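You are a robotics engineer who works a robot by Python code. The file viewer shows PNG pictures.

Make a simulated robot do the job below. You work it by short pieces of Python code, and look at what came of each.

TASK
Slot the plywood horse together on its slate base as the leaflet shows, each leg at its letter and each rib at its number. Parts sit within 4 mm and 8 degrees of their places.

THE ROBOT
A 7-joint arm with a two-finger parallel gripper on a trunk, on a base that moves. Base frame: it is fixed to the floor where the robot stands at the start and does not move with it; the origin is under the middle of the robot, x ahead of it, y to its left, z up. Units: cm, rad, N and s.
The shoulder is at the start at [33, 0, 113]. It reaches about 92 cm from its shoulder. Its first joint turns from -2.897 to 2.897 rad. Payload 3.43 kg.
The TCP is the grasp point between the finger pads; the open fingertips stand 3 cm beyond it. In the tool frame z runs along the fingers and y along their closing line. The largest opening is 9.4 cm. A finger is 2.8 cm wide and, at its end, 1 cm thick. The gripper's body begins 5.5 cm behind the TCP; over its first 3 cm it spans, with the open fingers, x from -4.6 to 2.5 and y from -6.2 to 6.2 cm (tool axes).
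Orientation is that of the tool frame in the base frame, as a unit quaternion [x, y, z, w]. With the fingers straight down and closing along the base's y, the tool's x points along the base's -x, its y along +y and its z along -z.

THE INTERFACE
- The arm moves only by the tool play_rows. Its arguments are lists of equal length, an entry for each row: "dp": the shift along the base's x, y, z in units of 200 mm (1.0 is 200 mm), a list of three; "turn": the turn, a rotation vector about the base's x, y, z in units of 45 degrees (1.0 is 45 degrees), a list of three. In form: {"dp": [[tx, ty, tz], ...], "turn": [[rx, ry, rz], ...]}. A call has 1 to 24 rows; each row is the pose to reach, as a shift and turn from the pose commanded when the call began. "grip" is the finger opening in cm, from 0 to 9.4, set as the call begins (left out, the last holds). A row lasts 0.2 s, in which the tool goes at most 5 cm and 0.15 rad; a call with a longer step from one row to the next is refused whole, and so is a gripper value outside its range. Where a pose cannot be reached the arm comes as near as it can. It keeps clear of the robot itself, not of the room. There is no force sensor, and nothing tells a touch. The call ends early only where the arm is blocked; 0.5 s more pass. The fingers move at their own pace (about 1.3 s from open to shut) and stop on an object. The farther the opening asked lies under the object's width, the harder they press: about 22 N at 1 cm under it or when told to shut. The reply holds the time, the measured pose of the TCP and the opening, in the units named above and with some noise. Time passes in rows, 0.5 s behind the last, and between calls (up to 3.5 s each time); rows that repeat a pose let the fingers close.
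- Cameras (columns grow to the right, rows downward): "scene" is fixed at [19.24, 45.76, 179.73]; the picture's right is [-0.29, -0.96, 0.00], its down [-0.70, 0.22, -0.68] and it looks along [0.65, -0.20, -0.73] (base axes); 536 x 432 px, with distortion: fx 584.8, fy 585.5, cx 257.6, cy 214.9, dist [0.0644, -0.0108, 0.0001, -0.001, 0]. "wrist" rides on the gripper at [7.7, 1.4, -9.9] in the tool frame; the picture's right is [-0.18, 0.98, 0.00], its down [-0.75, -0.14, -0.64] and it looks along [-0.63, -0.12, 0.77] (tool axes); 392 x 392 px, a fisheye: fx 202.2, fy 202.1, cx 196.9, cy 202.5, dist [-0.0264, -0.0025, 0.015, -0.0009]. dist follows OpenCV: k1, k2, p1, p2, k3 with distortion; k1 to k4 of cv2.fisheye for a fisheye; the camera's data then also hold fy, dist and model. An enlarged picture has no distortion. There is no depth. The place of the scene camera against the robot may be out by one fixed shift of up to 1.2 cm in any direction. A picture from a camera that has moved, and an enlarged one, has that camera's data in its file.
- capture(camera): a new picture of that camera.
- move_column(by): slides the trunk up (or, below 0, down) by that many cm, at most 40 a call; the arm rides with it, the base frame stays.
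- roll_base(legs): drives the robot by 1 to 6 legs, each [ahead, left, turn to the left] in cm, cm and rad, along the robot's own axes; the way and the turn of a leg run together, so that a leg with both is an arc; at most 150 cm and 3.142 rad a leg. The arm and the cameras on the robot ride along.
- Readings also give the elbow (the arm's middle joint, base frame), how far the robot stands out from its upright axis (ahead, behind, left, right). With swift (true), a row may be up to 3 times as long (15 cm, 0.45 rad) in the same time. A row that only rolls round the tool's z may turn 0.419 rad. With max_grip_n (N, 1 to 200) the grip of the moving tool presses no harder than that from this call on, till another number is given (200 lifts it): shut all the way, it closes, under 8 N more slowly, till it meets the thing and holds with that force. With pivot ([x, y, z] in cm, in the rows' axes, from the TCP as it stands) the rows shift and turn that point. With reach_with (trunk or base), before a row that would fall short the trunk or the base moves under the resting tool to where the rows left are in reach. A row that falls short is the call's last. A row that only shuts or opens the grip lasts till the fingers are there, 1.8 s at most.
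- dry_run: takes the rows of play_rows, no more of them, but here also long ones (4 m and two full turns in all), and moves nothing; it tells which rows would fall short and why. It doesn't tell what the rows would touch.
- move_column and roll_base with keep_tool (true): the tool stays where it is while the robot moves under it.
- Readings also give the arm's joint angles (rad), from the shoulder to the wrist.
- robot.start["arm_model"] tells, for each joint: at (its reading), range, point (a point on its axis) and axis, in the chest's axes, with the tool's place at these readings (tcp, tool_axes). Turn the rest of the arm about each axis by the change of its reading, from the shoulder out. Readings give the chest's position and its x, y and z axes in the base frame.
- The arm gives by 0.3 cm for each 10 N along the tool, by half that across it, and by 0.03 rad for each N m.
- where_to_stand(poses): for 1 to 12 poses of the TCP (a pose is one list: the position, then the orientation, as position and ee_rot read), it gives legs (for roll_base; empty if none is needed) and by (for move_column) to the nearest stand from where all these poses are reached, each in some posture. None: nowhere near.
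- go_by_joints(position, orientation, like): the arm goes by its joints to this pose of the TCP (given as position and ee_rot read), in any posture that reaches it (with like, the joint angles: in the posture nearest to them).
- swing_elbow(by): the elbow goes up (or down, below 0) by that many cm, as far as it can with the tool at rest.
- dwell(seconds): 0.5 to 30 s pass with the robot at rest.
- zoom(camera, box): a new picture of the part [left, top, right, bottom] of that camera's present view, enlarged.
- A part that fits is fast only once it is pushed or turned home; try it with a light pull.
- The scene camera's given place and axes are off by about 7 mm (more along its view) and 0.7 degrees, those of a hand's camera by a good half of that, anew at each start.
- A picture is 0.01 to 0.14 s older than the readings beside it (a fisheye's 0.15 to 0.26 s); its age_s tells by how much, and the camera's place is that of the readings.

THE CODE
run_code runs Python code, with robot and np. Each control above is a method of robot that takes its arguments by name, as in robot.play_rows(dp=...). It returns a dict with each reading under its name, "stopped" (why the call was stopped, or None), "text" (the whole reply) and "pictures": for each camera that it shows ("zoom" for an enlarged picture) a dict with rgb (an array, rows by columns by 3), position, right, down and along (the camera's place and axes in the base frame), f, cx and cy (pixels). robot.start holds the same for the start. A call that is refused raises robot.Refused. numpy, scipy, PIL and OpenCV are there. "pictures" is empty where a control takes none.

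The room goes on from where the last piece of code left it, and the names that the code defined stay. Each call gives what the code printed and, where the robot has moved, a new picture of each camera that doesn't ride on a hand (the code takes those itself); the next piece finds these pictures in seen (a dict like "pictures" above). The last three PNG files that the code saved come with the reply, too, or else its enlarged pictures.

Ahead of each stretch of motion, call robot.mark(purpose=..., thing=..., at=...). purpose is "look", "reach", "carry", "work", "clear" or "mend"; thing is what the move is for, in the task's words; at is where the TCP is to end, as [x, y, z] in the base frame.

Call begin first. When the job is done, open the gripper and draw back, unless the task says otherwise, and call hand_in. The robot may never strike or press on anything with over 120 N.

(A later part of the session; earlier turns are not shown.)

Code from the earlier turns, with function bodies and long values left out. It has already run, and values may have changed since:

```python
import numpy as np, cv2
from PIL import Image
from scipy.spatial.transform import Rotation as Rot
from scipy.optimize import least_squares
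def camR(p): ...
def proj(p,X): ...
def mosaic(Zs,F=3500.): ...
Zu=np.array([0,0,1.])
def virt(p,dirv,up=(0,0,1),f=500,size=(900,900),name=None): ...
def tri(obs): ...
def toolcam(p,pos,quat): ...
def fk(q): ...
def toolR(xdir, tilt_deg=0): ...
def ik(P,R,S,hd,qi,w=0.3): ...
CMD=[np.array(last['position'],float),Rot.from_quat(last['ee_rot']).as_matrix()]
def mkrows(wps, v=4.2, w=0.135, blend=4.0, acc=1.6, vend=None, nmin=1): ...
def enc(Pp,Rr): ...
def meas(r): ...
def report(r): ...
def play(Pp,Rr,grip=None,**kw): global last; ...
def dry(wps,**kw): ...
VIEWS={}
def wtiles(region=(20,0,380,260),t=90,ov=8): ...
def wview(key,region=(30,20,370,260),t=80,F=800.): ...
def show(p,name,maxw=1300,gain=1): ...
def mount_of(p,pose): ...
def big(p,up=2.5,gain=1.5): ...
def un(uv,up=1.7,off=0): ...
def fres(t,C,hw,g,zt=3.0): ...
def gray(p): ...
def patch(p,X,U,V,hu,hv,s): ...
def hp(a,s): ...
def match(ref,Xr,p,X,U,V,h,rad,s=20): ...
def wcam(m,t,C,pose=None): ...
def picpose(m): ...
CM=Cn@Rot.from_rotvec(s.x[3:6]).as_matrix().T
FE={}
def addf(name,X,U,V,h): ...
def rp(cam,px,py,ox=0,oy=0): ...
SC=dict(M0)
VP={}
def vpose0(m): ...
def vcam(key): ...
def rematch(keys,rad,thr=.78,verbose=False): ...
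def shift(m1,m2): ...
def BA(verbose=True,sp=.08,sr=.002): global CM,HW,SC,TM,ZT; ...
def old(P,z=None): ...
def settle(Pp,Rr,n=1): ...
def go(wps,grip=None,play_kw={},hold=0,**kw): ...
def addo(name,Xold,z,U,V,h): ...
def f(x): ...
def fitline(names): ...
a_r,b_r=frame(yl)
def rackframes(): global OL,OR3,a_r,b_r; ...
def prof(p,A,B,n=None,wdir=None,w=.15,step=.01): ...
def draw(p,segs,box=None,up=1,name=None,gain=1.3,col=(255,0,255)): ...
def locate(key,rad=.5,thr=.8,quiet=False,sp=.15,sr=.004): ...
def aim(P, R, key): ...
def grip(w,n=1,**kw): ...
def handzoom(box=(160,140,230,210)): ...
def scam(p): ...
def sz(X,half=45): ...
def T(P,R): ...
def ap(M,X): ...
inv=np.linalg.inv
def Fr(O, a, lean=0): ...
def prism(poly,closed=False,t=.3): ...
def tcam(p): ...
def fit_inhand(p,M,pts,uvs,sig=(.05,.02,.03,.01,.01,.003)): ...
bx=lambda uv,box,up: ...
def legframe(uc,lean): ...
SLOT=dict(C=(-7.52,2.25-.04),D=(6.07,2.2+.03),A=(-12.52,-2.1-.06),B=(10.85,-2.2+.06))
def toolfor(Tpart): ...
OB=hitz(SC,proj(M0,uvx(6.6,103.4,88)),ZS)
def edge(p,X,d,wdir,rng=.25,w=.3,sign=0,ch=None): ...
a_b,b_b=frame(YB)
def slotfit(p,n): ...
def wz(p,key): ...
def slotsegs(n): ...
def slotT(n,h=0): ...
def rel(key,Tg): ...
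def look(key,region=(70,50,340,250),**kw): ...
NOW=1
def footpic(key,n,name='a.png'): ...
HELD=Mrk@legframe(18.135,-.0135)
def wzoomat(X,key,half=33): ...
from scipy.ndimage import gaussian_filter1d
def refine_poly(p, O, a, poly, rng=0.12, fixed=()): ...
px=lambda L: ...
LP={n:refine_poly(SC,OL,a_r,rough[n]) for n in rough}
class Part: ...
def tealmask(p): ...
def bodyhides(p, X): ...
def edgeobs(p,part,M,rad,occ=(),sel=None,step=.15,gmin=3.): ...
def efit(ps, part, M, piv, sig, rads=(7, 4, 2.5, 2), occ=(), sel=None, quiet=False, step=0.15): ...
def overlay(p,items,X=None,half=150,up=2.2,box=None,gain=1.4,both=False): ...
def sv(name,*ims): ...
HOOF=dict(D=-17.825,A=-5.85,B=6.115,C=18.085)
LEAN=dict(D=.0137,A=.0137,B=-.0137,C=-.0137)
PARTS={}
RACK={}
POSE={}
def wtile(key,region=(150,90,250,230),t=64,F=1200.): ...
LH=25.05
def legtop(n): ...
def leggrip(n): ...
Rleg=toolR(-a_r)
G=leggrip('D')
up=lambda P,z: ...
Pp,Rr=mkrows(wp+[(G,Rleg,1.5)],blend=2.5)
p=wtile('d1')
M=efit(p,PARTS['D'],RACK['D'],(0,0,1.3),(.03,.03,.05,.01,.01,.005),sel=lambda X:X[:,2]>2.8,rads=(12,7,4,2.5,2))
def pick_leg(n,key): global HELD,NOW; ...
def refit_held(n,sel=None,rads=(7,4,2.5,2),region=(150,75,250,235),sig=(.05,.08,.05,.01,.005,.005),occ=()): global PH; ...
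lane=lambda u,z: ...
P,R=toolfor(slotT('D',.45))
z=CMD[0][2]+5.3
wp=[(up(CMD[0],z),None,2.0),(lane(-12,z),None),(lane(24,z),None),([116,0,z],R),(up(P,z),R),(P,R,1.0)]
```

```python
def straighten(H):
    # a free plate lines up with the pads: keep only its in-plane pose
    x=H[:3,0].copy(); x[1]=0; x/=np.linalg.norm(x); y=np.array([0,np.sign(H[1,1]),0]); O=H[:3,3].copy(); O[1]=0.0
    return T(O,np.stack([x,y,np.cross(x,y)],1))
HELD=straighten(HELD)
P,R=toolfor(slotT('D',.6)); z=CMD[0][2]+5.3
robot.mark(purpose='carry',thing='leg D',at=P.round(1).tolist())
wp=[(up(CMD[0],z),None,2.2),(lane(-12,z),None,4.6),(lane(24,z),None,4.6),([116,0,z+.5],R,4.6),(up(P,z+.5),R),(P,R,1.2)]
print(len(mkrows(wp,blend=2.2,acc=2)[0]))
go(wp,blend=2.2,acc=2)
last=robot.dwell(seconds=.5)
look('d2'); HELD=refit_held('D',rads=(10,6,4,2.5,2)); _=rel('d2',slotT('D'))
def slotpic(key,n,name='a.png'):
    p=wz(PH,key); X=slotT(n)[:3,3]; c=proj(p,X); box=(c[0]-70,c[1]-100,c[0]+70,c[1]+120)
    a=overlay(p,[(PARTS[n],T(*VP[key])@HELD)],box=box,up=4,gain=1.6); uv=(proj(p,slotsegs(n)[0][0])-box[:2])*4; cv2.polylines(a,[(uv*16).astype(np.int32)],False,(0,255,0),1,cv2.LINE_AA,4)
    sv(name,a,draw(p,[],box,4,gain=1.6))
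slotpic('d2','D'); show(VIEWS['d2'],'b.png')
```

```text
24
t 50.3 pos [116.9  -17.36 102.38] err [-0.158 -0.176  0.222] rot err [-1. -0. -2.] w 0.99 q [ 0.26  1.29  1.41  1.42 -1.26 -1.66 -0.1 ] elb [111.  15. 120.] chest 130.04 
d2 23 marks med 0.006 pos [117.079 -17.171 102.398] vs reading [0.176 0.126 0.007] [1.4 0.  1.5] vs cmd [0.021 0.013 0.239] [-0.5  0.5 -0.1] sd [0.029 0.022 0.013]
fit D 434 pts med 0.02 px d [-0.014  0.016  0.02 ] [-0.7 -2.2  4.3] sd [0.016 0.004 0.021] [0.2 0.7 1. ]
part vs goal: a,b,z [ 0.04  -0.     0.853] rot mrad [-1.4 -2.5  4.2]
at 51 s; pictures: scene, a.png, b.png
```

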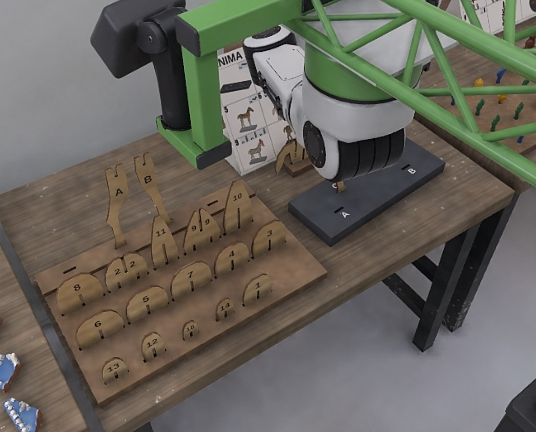

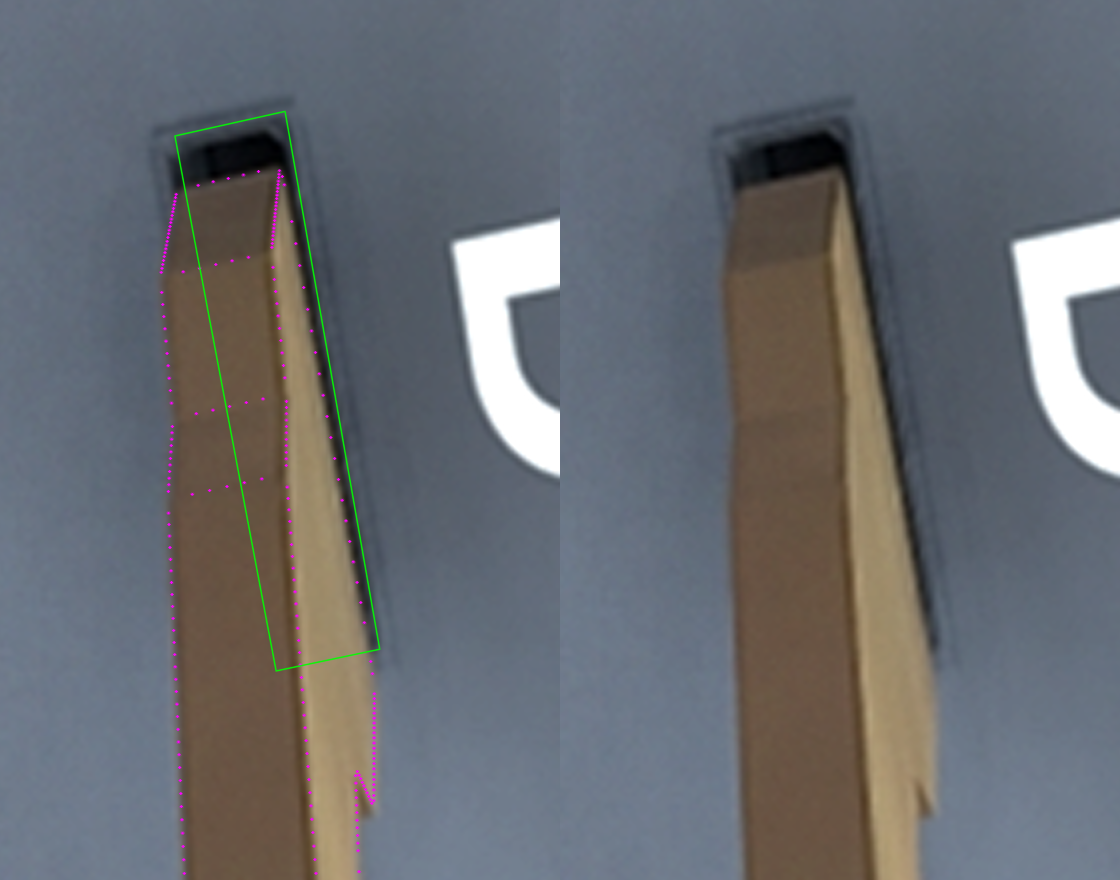

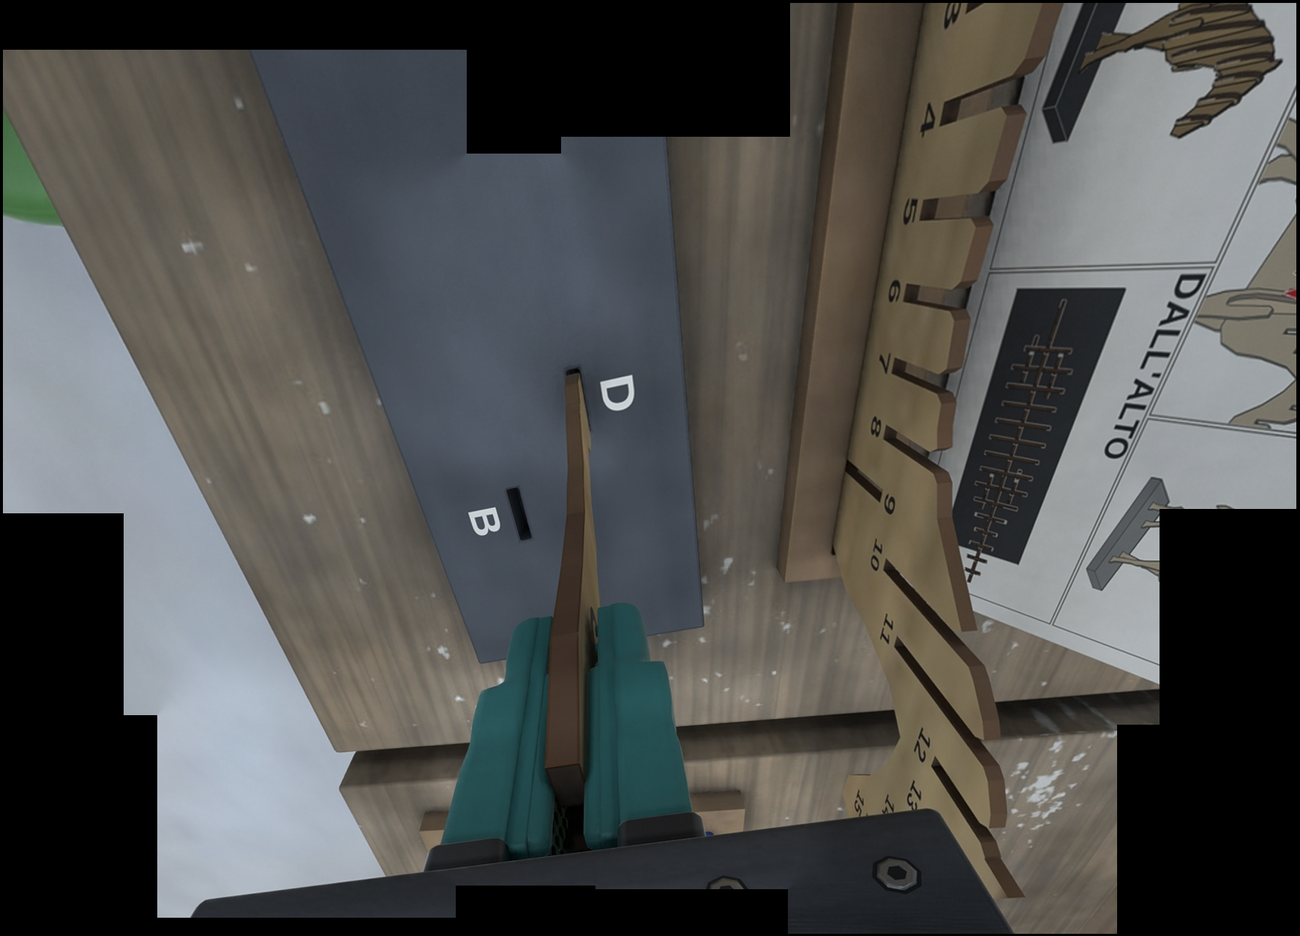

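```python
SLOT['D']=(SLOT['D'][0]+.025,SLOT['D'][1]-.035)
robot.mark(purpose='work',thing='leg D',at=(CMD[0]-3.3*Zu).round(1).tolist())
go([(CMD[0]-.03*b_b-1.15*Zu,None)],v=.25,hold=1)
look('d3'); HELD=refit_held('D',sel=lambda X:X[:,2]>.8); _=rel('d3',slotT('D')); slotpic('d3','D')
```

```text
t 52.1 pos [117.05 -17.25 101.08] err [ 0.02  -0.055  0.072] rot err [-2.  3. -2.] w 0.99 q [ 0.26  1.27  1.42  1.41 -1.25 -1.65 -0.09] elb [110.  15. 120.] chest 130.04 
d3 26 marks med 0.007 pos [117.13  -17.196 101.3  ] vs reading [0.158 0.084 0.181] [-0.1 -0.4  0.4] vs cmd [ 0.1   -0.001  0.292] [-0.9  1.7 -0.4] sd [0.024 0.02  0.012]
fit D 394 pts med 0.01 px d [-0.007  0.002  0.012] [-1.  -0.9  0.6] sd [0.016 0.004 0.021] [0.2 1.  1. ]
part vs goal: a,b,z [ 0.068  0.023 -0.235] rot mrad [-3.6 -3.3  4.5]
at 52 s; pictures: scene, a.png
```

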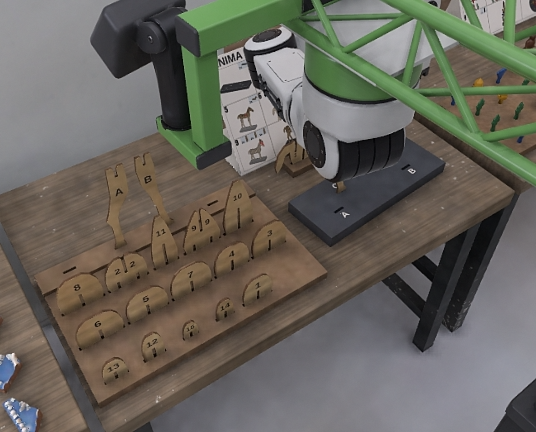

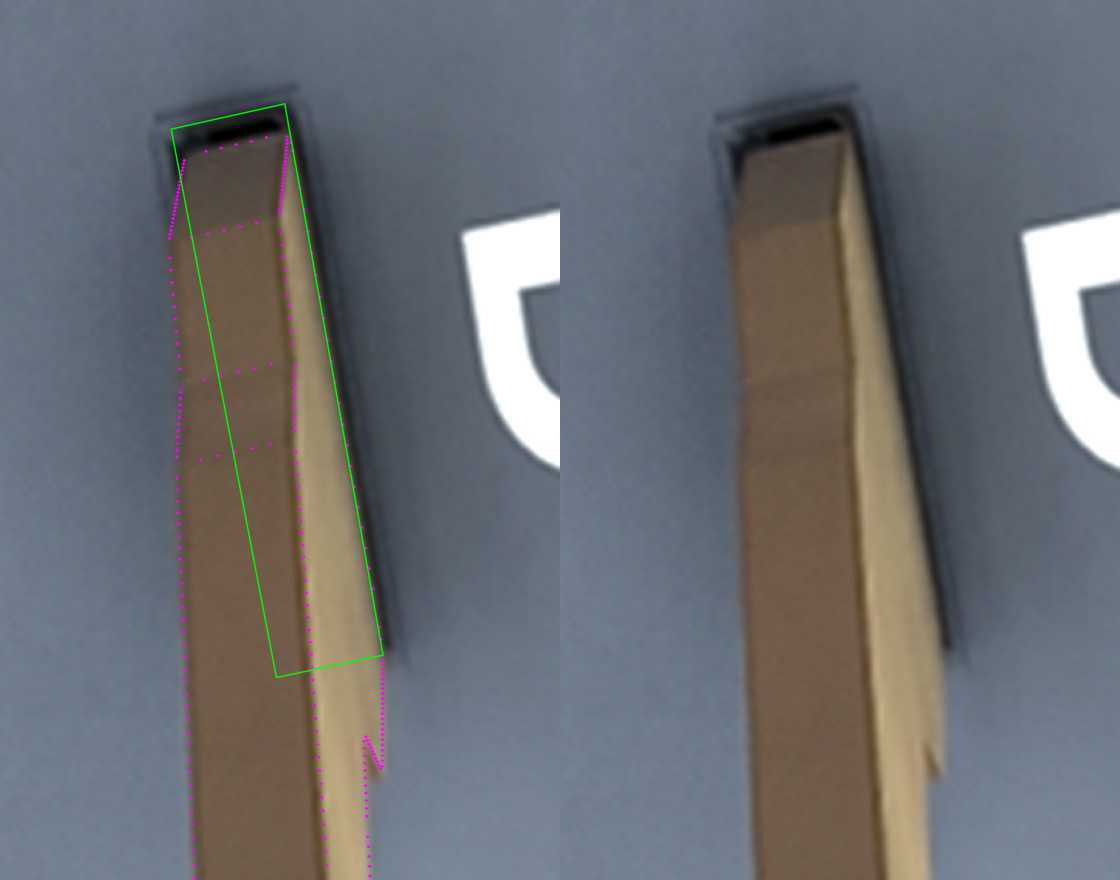

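```python
dz=-2.56-(-.33); go([(CMD[0]-.06*a_b-.03*b_b+(dz-.25+.1)*Zu,None,.55),(CMD[0]-.06*a_b-.03*b_b+(dz-.25-.4)*Zu,None,.3)],blend=0,hold=2)
look('d4'); HELD=refit_held('D',sel=lambda X:X[:,2]>2.8); _=rel('d4',slotT('D')); zc=VP['d4'][0][2]
go([(up(CMD[0],zc+.05),None)],v=.35,hold=3)
look('d5'); HELD=refit_held('D',sel=lambda X:X[:,2]>2.8); _=rel('d5',slotT('D')); slotpic('d5','D')
```

```text
t 54.0 pos [116.97 -17.25  98.96] err [-0.01  -0.099  0.832] rot err [-7.  2.  0.] w 1.0 q [ 0.26  1.25  1.45  1.39 -1.23 -1.61 -0.08] elb [110.  15. 119.] chest 130.28 
d4 25 marks med 0.007 pos [117.165 -17.176  98.988] vs reading [0.163 0.105 0.049] [ 3.   0.2 -0.7] vs cmd [ 0.185 -0.025  0.86 ] [-3.8  2.   0.1] sd [0.022 0.017 0.011]
fit D 353 pts med 0.00 px d [ 0.006 -0.     0.021] [-1.3  6.7  0. ] sd [0.016 0.004 0.02 ] [0.2 0.8 1. ]
part vs goal: a,b,z [-0.028  0.004 -2.516] rot mrad [-6.2  0.7  5. ]
t 55.3 pos [116.81 -17.11  99.05] err [-0.17   0.041  0.012] rot err [-7. -1. -1.] w 0.99 q [ 0.25  1.25  1.45  1.41 -1.23 -1.61 -0.09] elb [110.  16. 119.] chest 130.25 
d5 26 marks med 0.007 pos [117.049 -17.041  99.126] vs reading [0.132 0.06  0.021] [-0.2 -0.5 -0.5] vs cmd [0.069 0.11  0.088] [-8.4 -1.7  0.1] sd [0.022 0.017 0.011]
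fit D 352 pts med 0.24 px d [ 0.036 -0.009 -0.046] [ 2.5  3.1 -0.7] sd [0.018 0.005 0.023] [0.2 0.8 1.1]
part vs goal: a,b,z [-0.106  0.033 -2.43 ] rot mrad [-2.  -1.9  4.3]
at 55 s; pictures: scene, a.png
```

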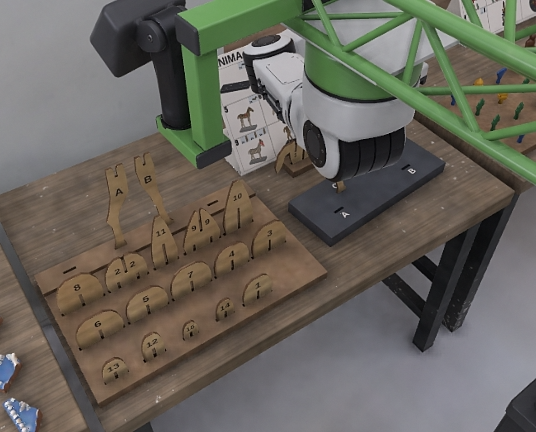

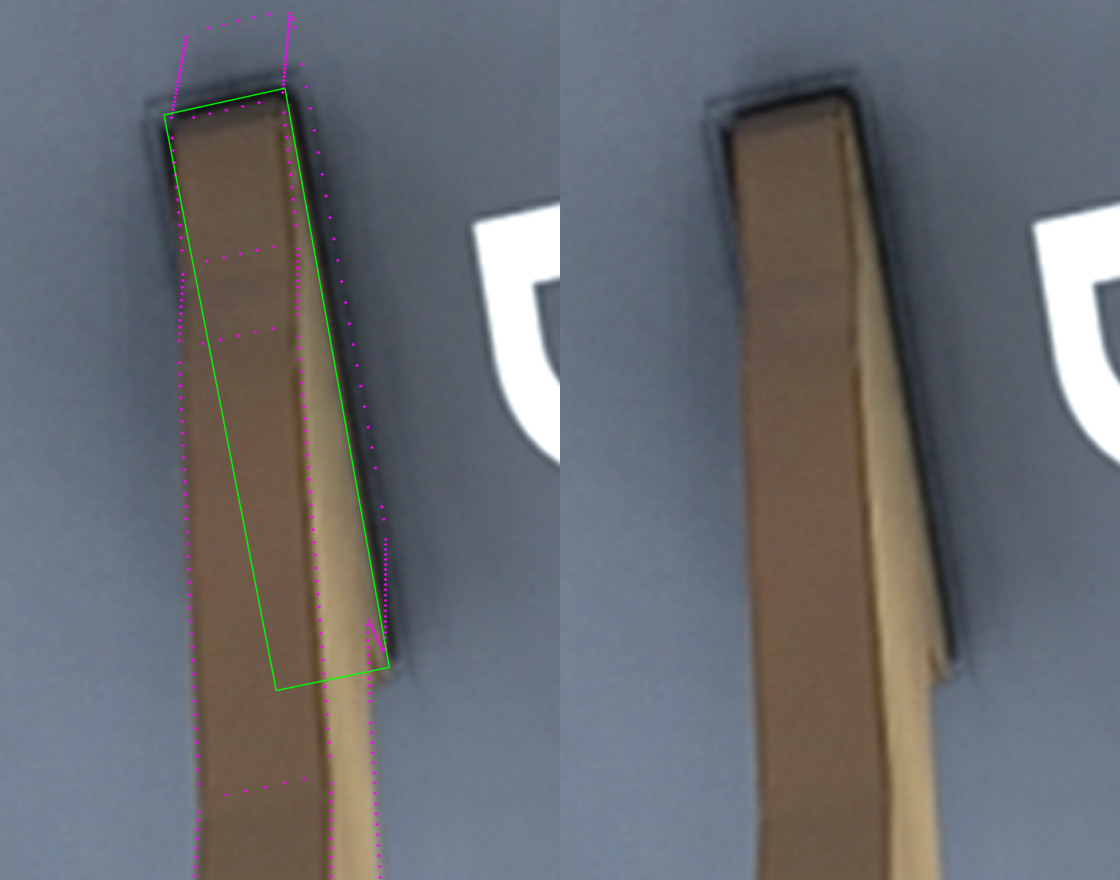

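```python
go([(CMD[0]+.3*Zu,None)],v=.3,hold=3)
look('d6'); HELD=refit_held('D',sel=lambda X:X[:,2]>2.8); _=rel('d6',slotT('D')); slotpic('d6','D')
```

```text
t 56.7 pos [116.92 -17.19  99.39] err [-0.06  -0.039  0.052] rot err [-4. -1.  0.] w 0.99 q [ 0.26  1.25  1.44  1.4  -1.23 -1.62 -0.09] elb [110.  16. 119.] chest 130.25 
d6 26 marks med 0.008 pos [117.071 -17.053  99.468] vs reading [0.157 0.087 0.061] [-0.1 -0.8 -0.3] vs cmd [0.091 0.098 0.13 ] [-3.5 -1.4 -0.1] sd [0.022 0.018 0.012]
fit D 355 pts med 0.25 px d [ 0.047 -0.01  -0.085] [-1.1  3.4 -0.1] sd [0.019 0.005 0.024] [0.2 0.9 1.1]
part vs goal: a,b,z [-0.221  0.05  -2.154] rot mrad [-1.5  6.2  3.9]
at 57 s; pictures: scene, a.png
```

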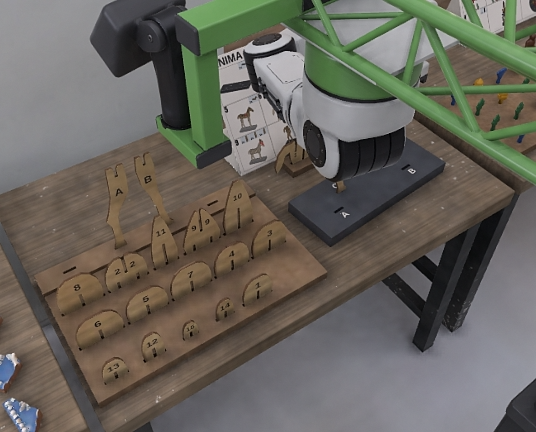

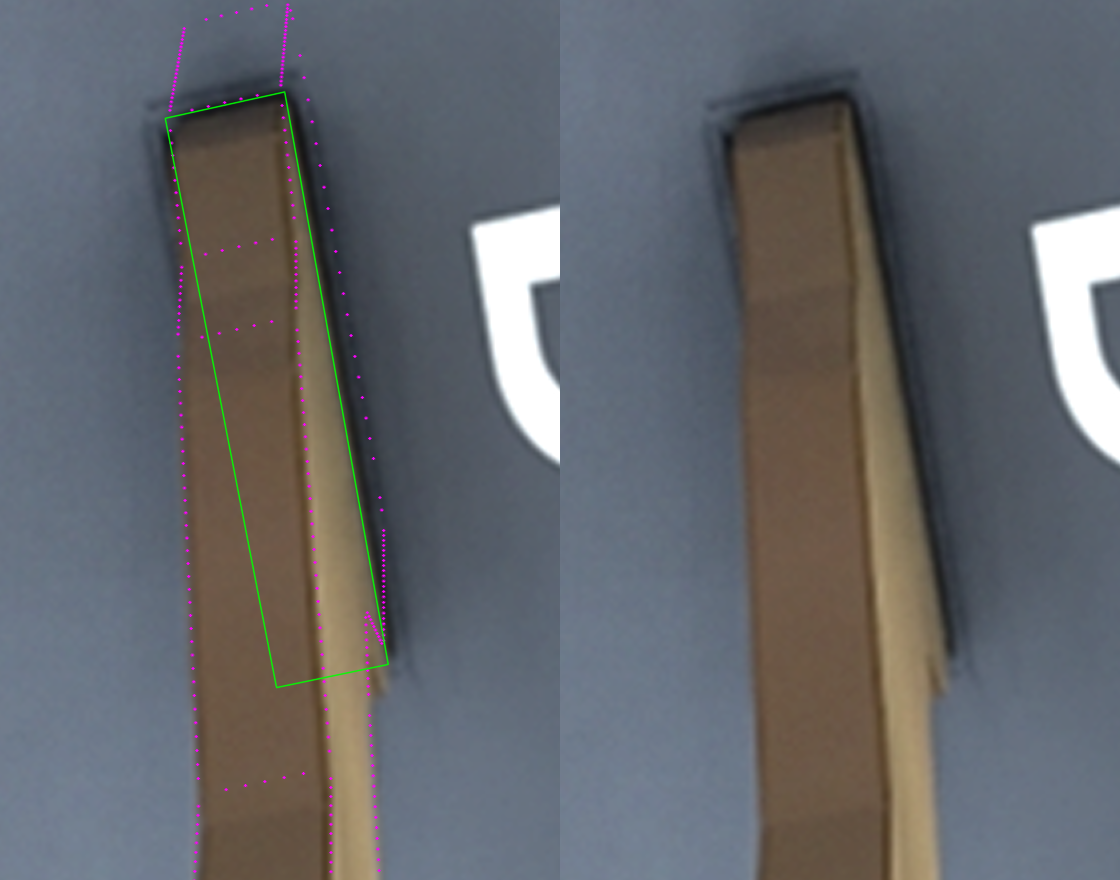

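```python
go([(CMD[0]-.85*Zu,None)],v=.4)
POSE['D']=slotT('D',-2.54)
robot.mark(purpose='clear',thing='leg D',at=up(CMD[0],109).round(1).tolist())
grip(2.0)
G=leggrip('A')
robot.mark(purpose='reach',thing='leg A',at=G.round(1).tolist())
wp=[(up(CMD[0],109),None,2.5),(up(G,109),Rleg,4.6),(up(G,105.5),Rleg,2)]
go(wp,blend=2.5,hold=2,acc=2)
look('a1')
p=wtile('a1',region=(150,60,250,230)); M=efit(p,PARTS['A'],RACK['A'],(0,0,1.3),(.03,.03,.05,.01,.01,.005),sel=lambda X:X[:,2]>2.8,rads=(12,7,4,2.5,2))
sv('a.png',overlay(p,[(PARTS['A'],M)],box=(50,100,550,1100),up=1.1))
```

```text
t 57.4 pos [117.1  -17.13  98.83] err [0.12  0.021 0.342] rot err [3. 2. 0.] w 0.99 q [ 0.26  1.24  1.44  1.39 -1.23 -1.61 -0.08] elb [110.  15. 119.] chest 130.28 
t 58.2 pos [117.06 -17.11  98.53] err [0.08  0.041 0.042] rot err [1. 3. 0.] w 1.98 q [ 0.26  1.24  1.45  1.39 -1.23 -1.61 -0.08] elb [110.  16. 118.] chest 130.24 
t 63.1 pos [110.69  48.97 105.39] err [-0.101  0.197 -0.11 ] rot err [ 3. -2.  1.] w 1.98 q [-1.24  1.37  1.48  1.63 -1.38 -1.67  1.26] elb [ 78.  52. 123.] chest 130.07 
a1 9 marks med 0.014 pos [110.576  48.832 105.597] vs reading [-0.122 -0.138  0.192] [-1.3  0.9 -0. ] vs cmd [-0.215  0.059  0.097] [ 2.4 -2.3 -0.1] sd [0.058 0.057 0.035]
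fit A 452 pts med 0.22 px d [ 0.004 -0.039  0.008] [-0.9  2.9  1.4] sd [0.008 0.003 0.02 ] [0.2 0.6 0.7]
at 63 s; pictures: scene, a.png
```

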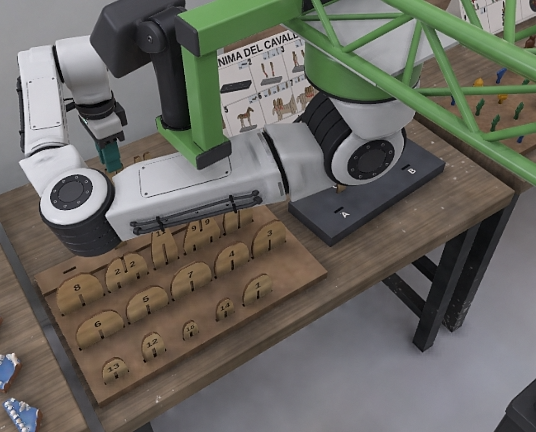

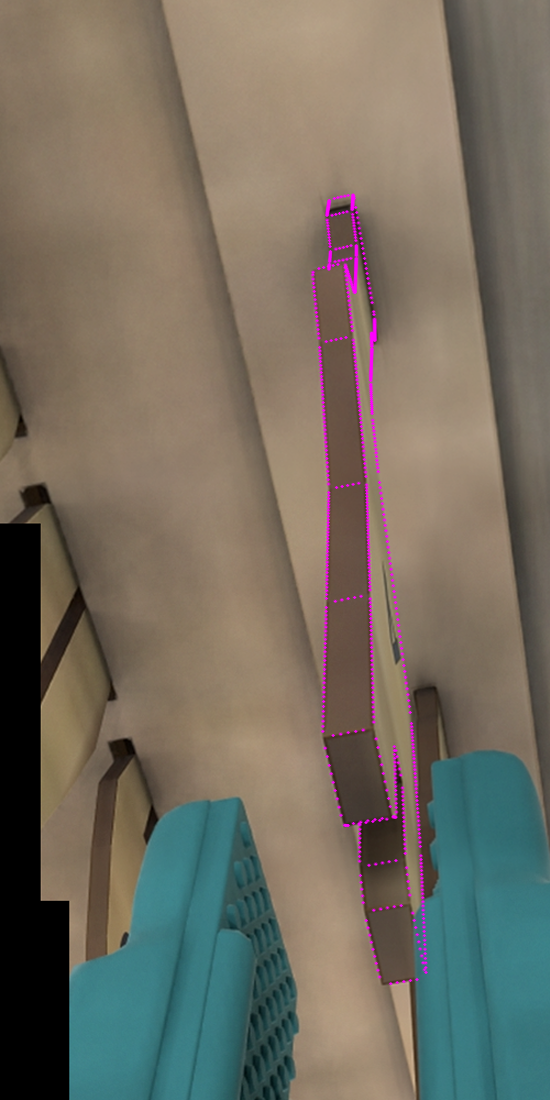

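```python
RACK['A']=M; pick_leg('A','a1'); HELD=straighten(HELD)
SLOT['A']=(SLOT['A'][0]+.02,SLOT['A'][1]-.03)
sl=lambda u,v,z:up(OB+u*a_b+v*b_b,z)
P,R=toolfor(slotT('A',.45)); z=CMD[0][2]+5.3
robot.mark(purpose='carry',thing='leg A',at=P.round(1).tolist())
wp=[(up(CMD[0],z),None,2.2),(lane(-.5,z),None,4.6),(lane(30,z),None,4.6),(sl(-16.5,-2.3,z+.5),R,4.6),(up(P,z+.5),R),(P,R,1.2)]
print(len(mkrows(wp,blend=2.2,acc=2)[0]))
go(wp,blend=2.2,acc=2)
last=robot.dwell(seconds=.5)
look('a2'); HELD=refit_held('A',rads=(10,6,4,2.5,2),region=(150,60,250,235)); _=rel('a2',slotT('A')); slotpic('a2','A'); show(VIEWS['a2'],'b.png')
```

```text
t 64.3 pos [110.7   48.49  98.63] err [-0.202 -0.187 -0.079] rot err [ 3. -2.  1.] w 1.98 q [-1.24  1.29  1.56  1.6  -1.29 -1.58  1.27] elb [ 78.  52. 120.] chest 130.05 
t 65.3 pos [110.68  48.67  98.73] err [-0.222 -0.007  0.021] rot err [ 3. -2.  1.] w 0.99 q [-1.24  1.29  1.56  1.6  -1.29 -1.58  1.27] elb [ 78.  52. 120.] chest 130.04 
Ag 7 marks med 0.005 pos [110.768  48.591  98.835] vs reading [ 0.015 -0.068  0.126] [-0.6 -1.1 -1.6] vs cmd [-0.134 -0.086  0.126] [ 3.3 -4.1 -0.5] sd [0.05  0.072 0.06 ]
fit A 306 pts med 0.04 px d [-0.038 -0.051 -0.003] [3.  0.4 3. ] sd [0.016 0.005 0.023] [0.3 1.  1.4]
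[[-1.     0.005 -0.015  3.102]
 [ 0.005  1.     0.003 -0.063]
 [ 0.015  0.003 -1.    22.088]]
19
t 69.5 pos [105.95  -1.96 102.17] err [-0.266 -0.007  0.035] rot err [-2. -3.  0.] w 0.99 q [-0.2   1.3   1.59  2.08 -1.31 -1.67 -0.33] elb [107.  32. 120.] chest 130.04 
a2 21 marks med 0.007 pos [106.057  -1.827 102.259] vs reading [0.084 0.084 0.075] [ 1.9 -1.   0.3] vs cmd [-0.158  0.126  0.124] [-0.1 -3.9  1.9] sd [0.023 0.021 0.014]
fit A 418 pts med 0.01 px d [-0.023  0.016  0.039] [-0.6 -2.5  2.9] sd [0.014 0.004 0.019] [0.2 0.6 0.8]
part vs goal: a,b,z [-0.106 -0.032  0.601] rot mrad [ 3.  -4.1  4.8]
at 70 s; pictures: scene, a.png, b.png
```

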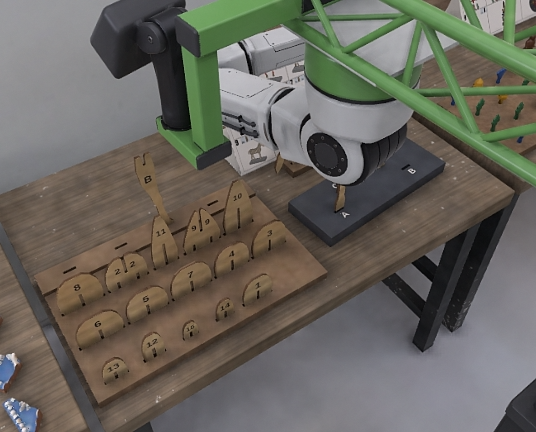

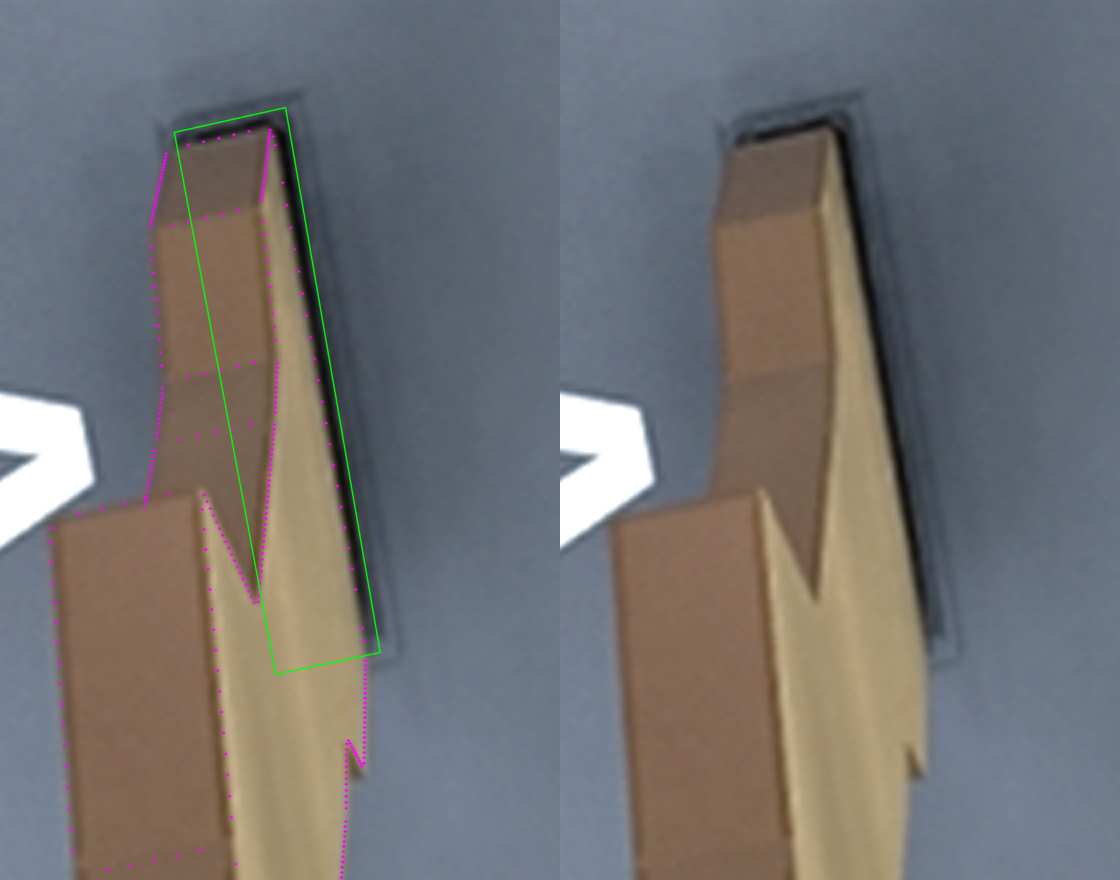

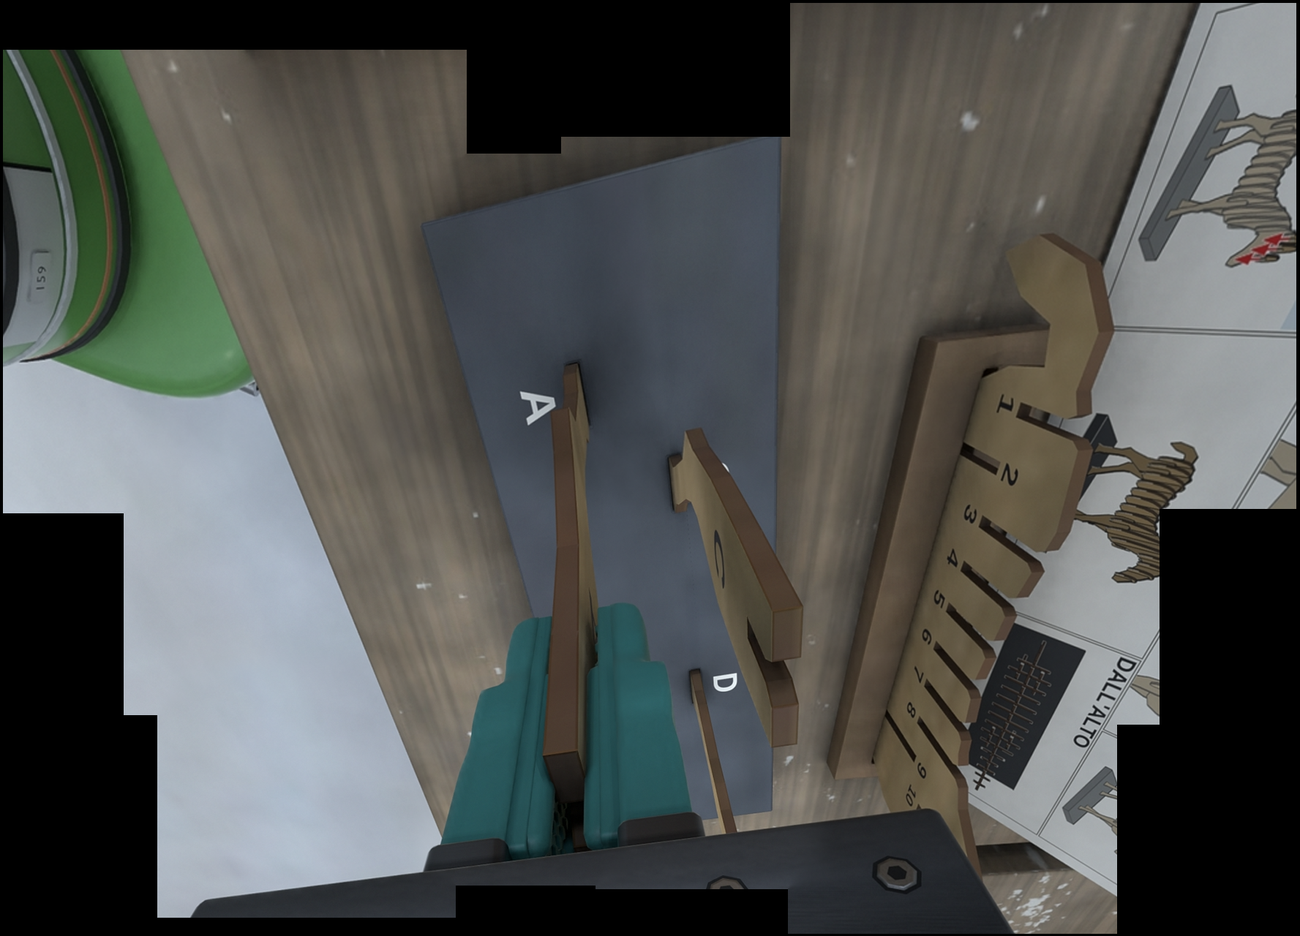

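```python
def slate_rel(n,M):
    Q=inv(Fr(OB,a_b))@M; print(n,'top slot at a,b,z',ap(Q,[legtop(n),0,24.5]),'foot',Q[:3,3],'rot',(Rot.from_matrix(Q[:3,:3]).as_rotvec()*1000).round(1))
SLOT['C']=(SLOT['C'][0]-.01,SLOT['C'][1]); SLOT['A']=(SLOT['A'][0]-.03,SLOT['A'][1])
pv=vcam('a2'); POSE['C']=efit(pv,PARTS['C'],slotT('C',-2.54)@T([0,0,0],Rot.from_euler('y',-.007).as_matrix()),(0,0,1.3),(.03,.03,.05,.015,.015,.01),sel=lambda X:X[:,2]>2.8,rads=(20,12,7,4,2.5,2)); slate_rel('C',POSE['C'])
sv('b.png',overlay(pv,[(PARTS['C'],POSE['C'])],X=ap(POSE['C'],[-2,0,19]),half=260,up=1.8))
robot.mark(purpose='work',thing='leg A',at=(CMD[0]-3.2*Zu).round(1).tolist())
go([(CMD[0]+.035*b_b+.05*a_b-1.05*Zu,None)],v=.25,hold=1)
look('a3'); HELD=refit_held('A',sel=lambda X:X[:,2]>.8,region=(150,60,250,235)); _=rel('a3',slotT('A')); slotpic('a3','A')
```

```text
fit C 515 pts med 0.03 px d [ 0.001 -0.013  0.043] [-0.  -6.  -0.8] sd [0.006 0.005 0.018] [0.3 0.5 0.8]
C top slot at a,b,z [-10.166   2.296  21.97 ] foot [-7.484  2.294 -2.497] rot [ -0.  -13.   -0.8]
t 71.3 pos [106.14  -2.07 101.06] err [-0.127 -0.084 -0.025] rot err [ 4. -2. -1.] w 0.99 q [-0.2   1.28  1.61  2.07 -1.29 -1.66 -0.33] elb [107.  31. 119.] chest 130.04 
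a3 20 marks med 0.006 pos [106.173  -1.933 101.374] vs reading [0.084 0.098 0.23 ] [-3.4 -1.6  1.6] vs cmd [-0.094  0.053  0.288] [ 0.5 -3.1  1.8] sd [0.023 0.022 0.013]
fit A 378 pts med 0.02 px d [-0.001  0.002  0.002] [-0.9  0.3  0.6] sd [0.015 0.004 0.021] [0.2 0.9 0.9]
part vs goal: a,b,z [ 0.038  0.002 -0.279] rot mrad [ 1.5 -2.9  5.4]
at 71 s; pictures: scene, b.png, a.png
```

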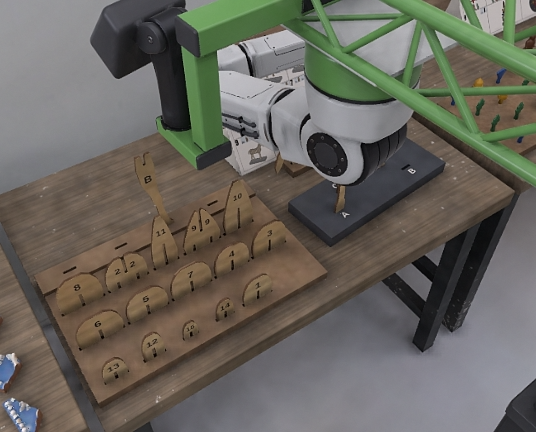

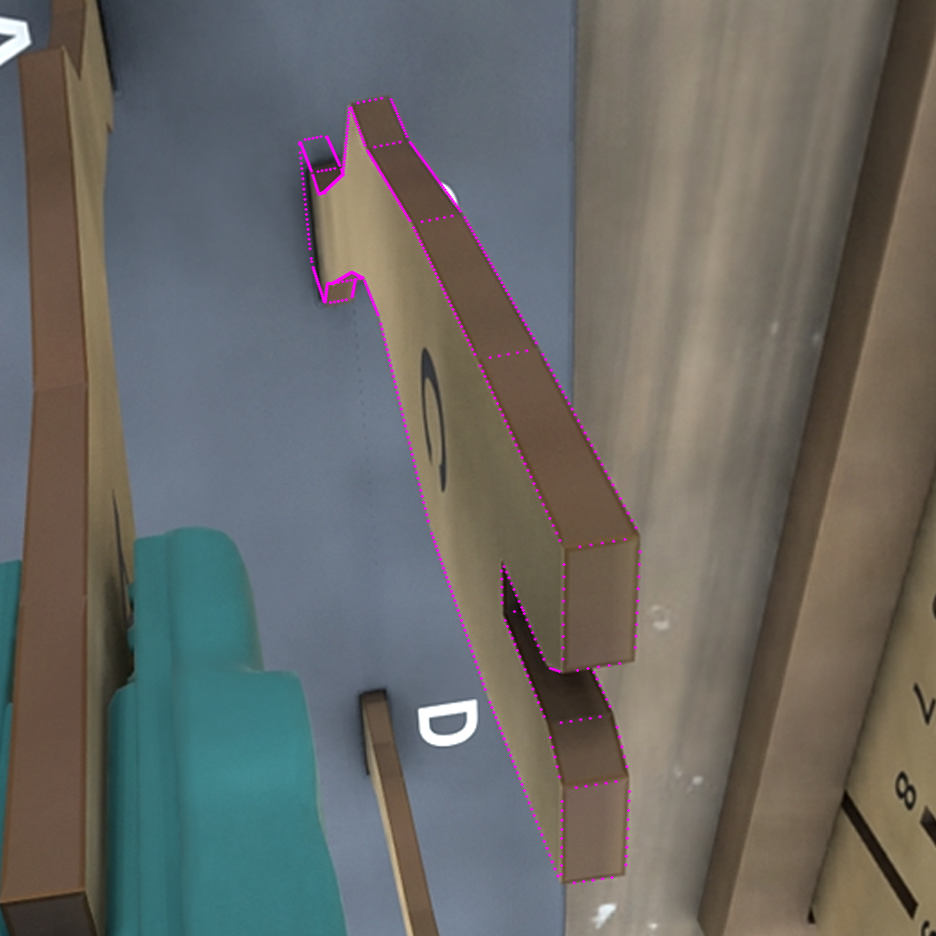

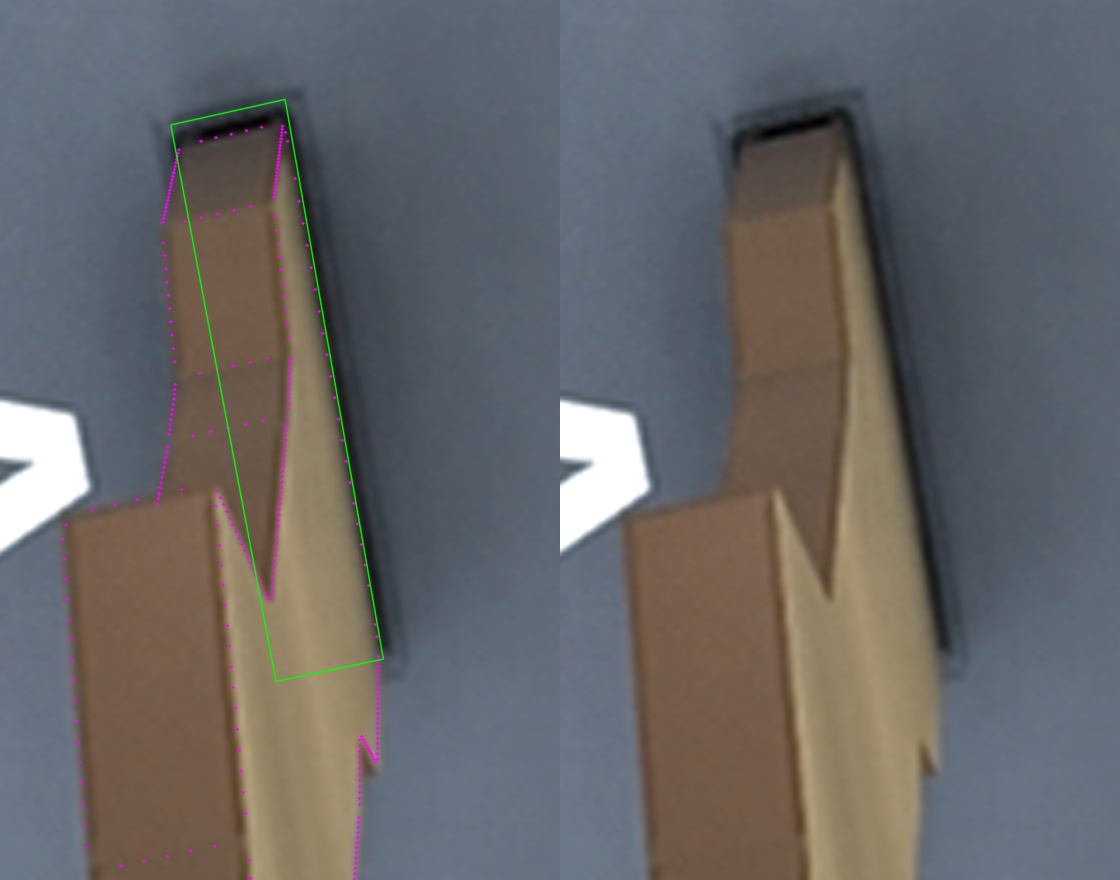

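```python
def seat_leg(n,key,extra=.55):
    P,R=toolfor(slotT(n,-2.54)); zt=P[2]-.15
    go([(up(CMD[0],zt+.15),None,.55),(up(CMD[0],zt-extra),None,.3)],blend=0,hold=2)
    look(key); M=rel(key,slotT(n)); return M
M=seat_leg('A','a4')
p=wtile('a4',region=(150,60,250,230)); POSE['A']=efit(p,PARTS['A'],T(*VP['a4'])@HELD,(0,0,1.3),(.03,.03,.1,.005,.005,.005),sel=lambda X:X[:,2]>4); slate_rel('A',POSE['A'])
sv('a.png',overlay(p,[(PARTS['A'],POSE['A'])],box=(50,200,550,1200),up=1.1))
```

```text
t 73.0 pos [106.14  -2.02  98.87] err [-0.127 -0.034  0.465] rot err [-4. -4.  2.] w 1.0 q [-0.21  1.25  1.65  2.05 -1.24 -1.63 -0.3 ] elb [107.  31. 118.] chest 130.07 
a4 16 marks med 0.005 pos [106.308  -2.063  99.083] vs reading [ 0.164 -0.05   0.109] [ 1.8 -0.1 -0.2] vs cmd [ 0.042 -0.077  0.678] [-2.2 -2.5  1.8] sd [0.025 0.025 0.014]
part vs goal: a,b,z [ 0.262  0.045 -2.576] rot mrad [-0.  -5.3  5.4]
fit A 300 pts med 0.24 px d [-0.102 -0.08  -0.014] [-4.2  2.3  1.9] sd [0.02  0.006 0.044] [0.5 1.9 1.1]
A top slot at a,b,z [-9.768 -2.006 21.916] foot [-12.326  -2.128  -2.591] rot [-4.2 -2.9  7.2]
at 73 s; pictures: scene, a.png
```

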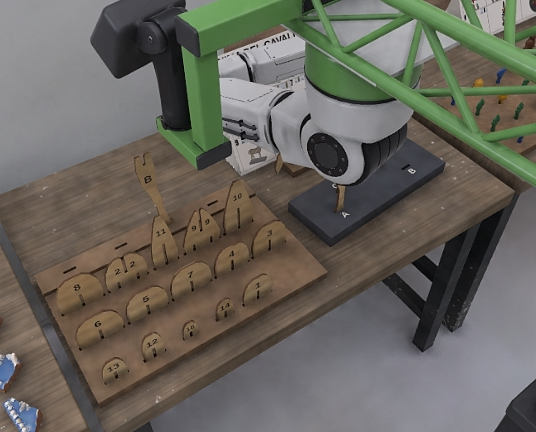

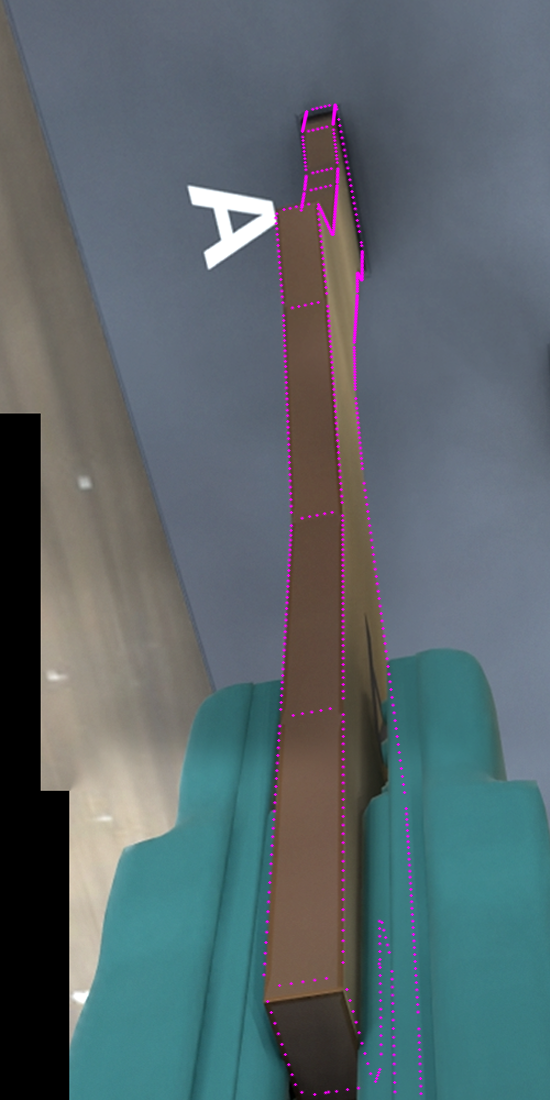

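```python
robot.mark(purpose='clear',thing='leg A',at=up(CMD[0],109).round(1).tolist())
play(np.array([CMD[0]+.3*Zu]*3),np.array([CMD[1]]*3),grip=2.0); print(last['width'])
G=leggrip('B')
robot.mark(purpose='reach',thing='leg B',at=G.round(1).tolist())
wp=[(up(CMD[0],109),None,2.5),(up(G,109),Rleg,4.6),(up(G,105.5),Rleg,2)]
go(wp,blend=2.5,hold=2,acc=2)
look('b1')
p=wtile('b1',region=(150,60,250,230)); M=efit(p,PARTS['B'],RACK['B'],(0,0,1.3),(.03,.03,.05,.01,.01,.005),sel=lambda X:X[:,2]>2.8,rads=(12,7,4,2.5,2))
sv('a.png',overlay(p,[(PARTS['B'],M)],box=(50,100,550,1100),up=1.1))
```

```text
t 73.9 pos [106.15  -2.11  98.65] err [-0.117 -0.124 -0.055] rot err [-1. -2.  0.] w 2.01 q [-0.21  1.24  1.65  2.05 -1.24 -1.63 -0.3 ] elb [106.  31. 118.] chest 130.03 
2.01
t 77.8 pos [112.66  42.87 105.43] err [ 0.097  0.061 -0.07 ] rot err [2. 3. 2.] w 2.01 q [-1.14  1.38  1.5   1.71 -1.39 -1.67  1.08] elb [ 81.  52. 124.] chest 130.35 
b1 9 marks med 0.006 pos [112.652  42.848 105.561] vs reading [-0.058  0.021  0.071] [-0.8  2.6 -0.1] vs cmd [0.089 0.039 0.061] [1.5 5.7 1.6] sd [0.033 0.038 0.029]
fit B 432 pts med 0.25 px d [-0.    -0.011 -0.029] [-1.3  3.2  1.9] sd [0.007 0.005 0.02 ] [0.3 0.5 0.7]
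at 78 s; pictures: scene, a.png
```

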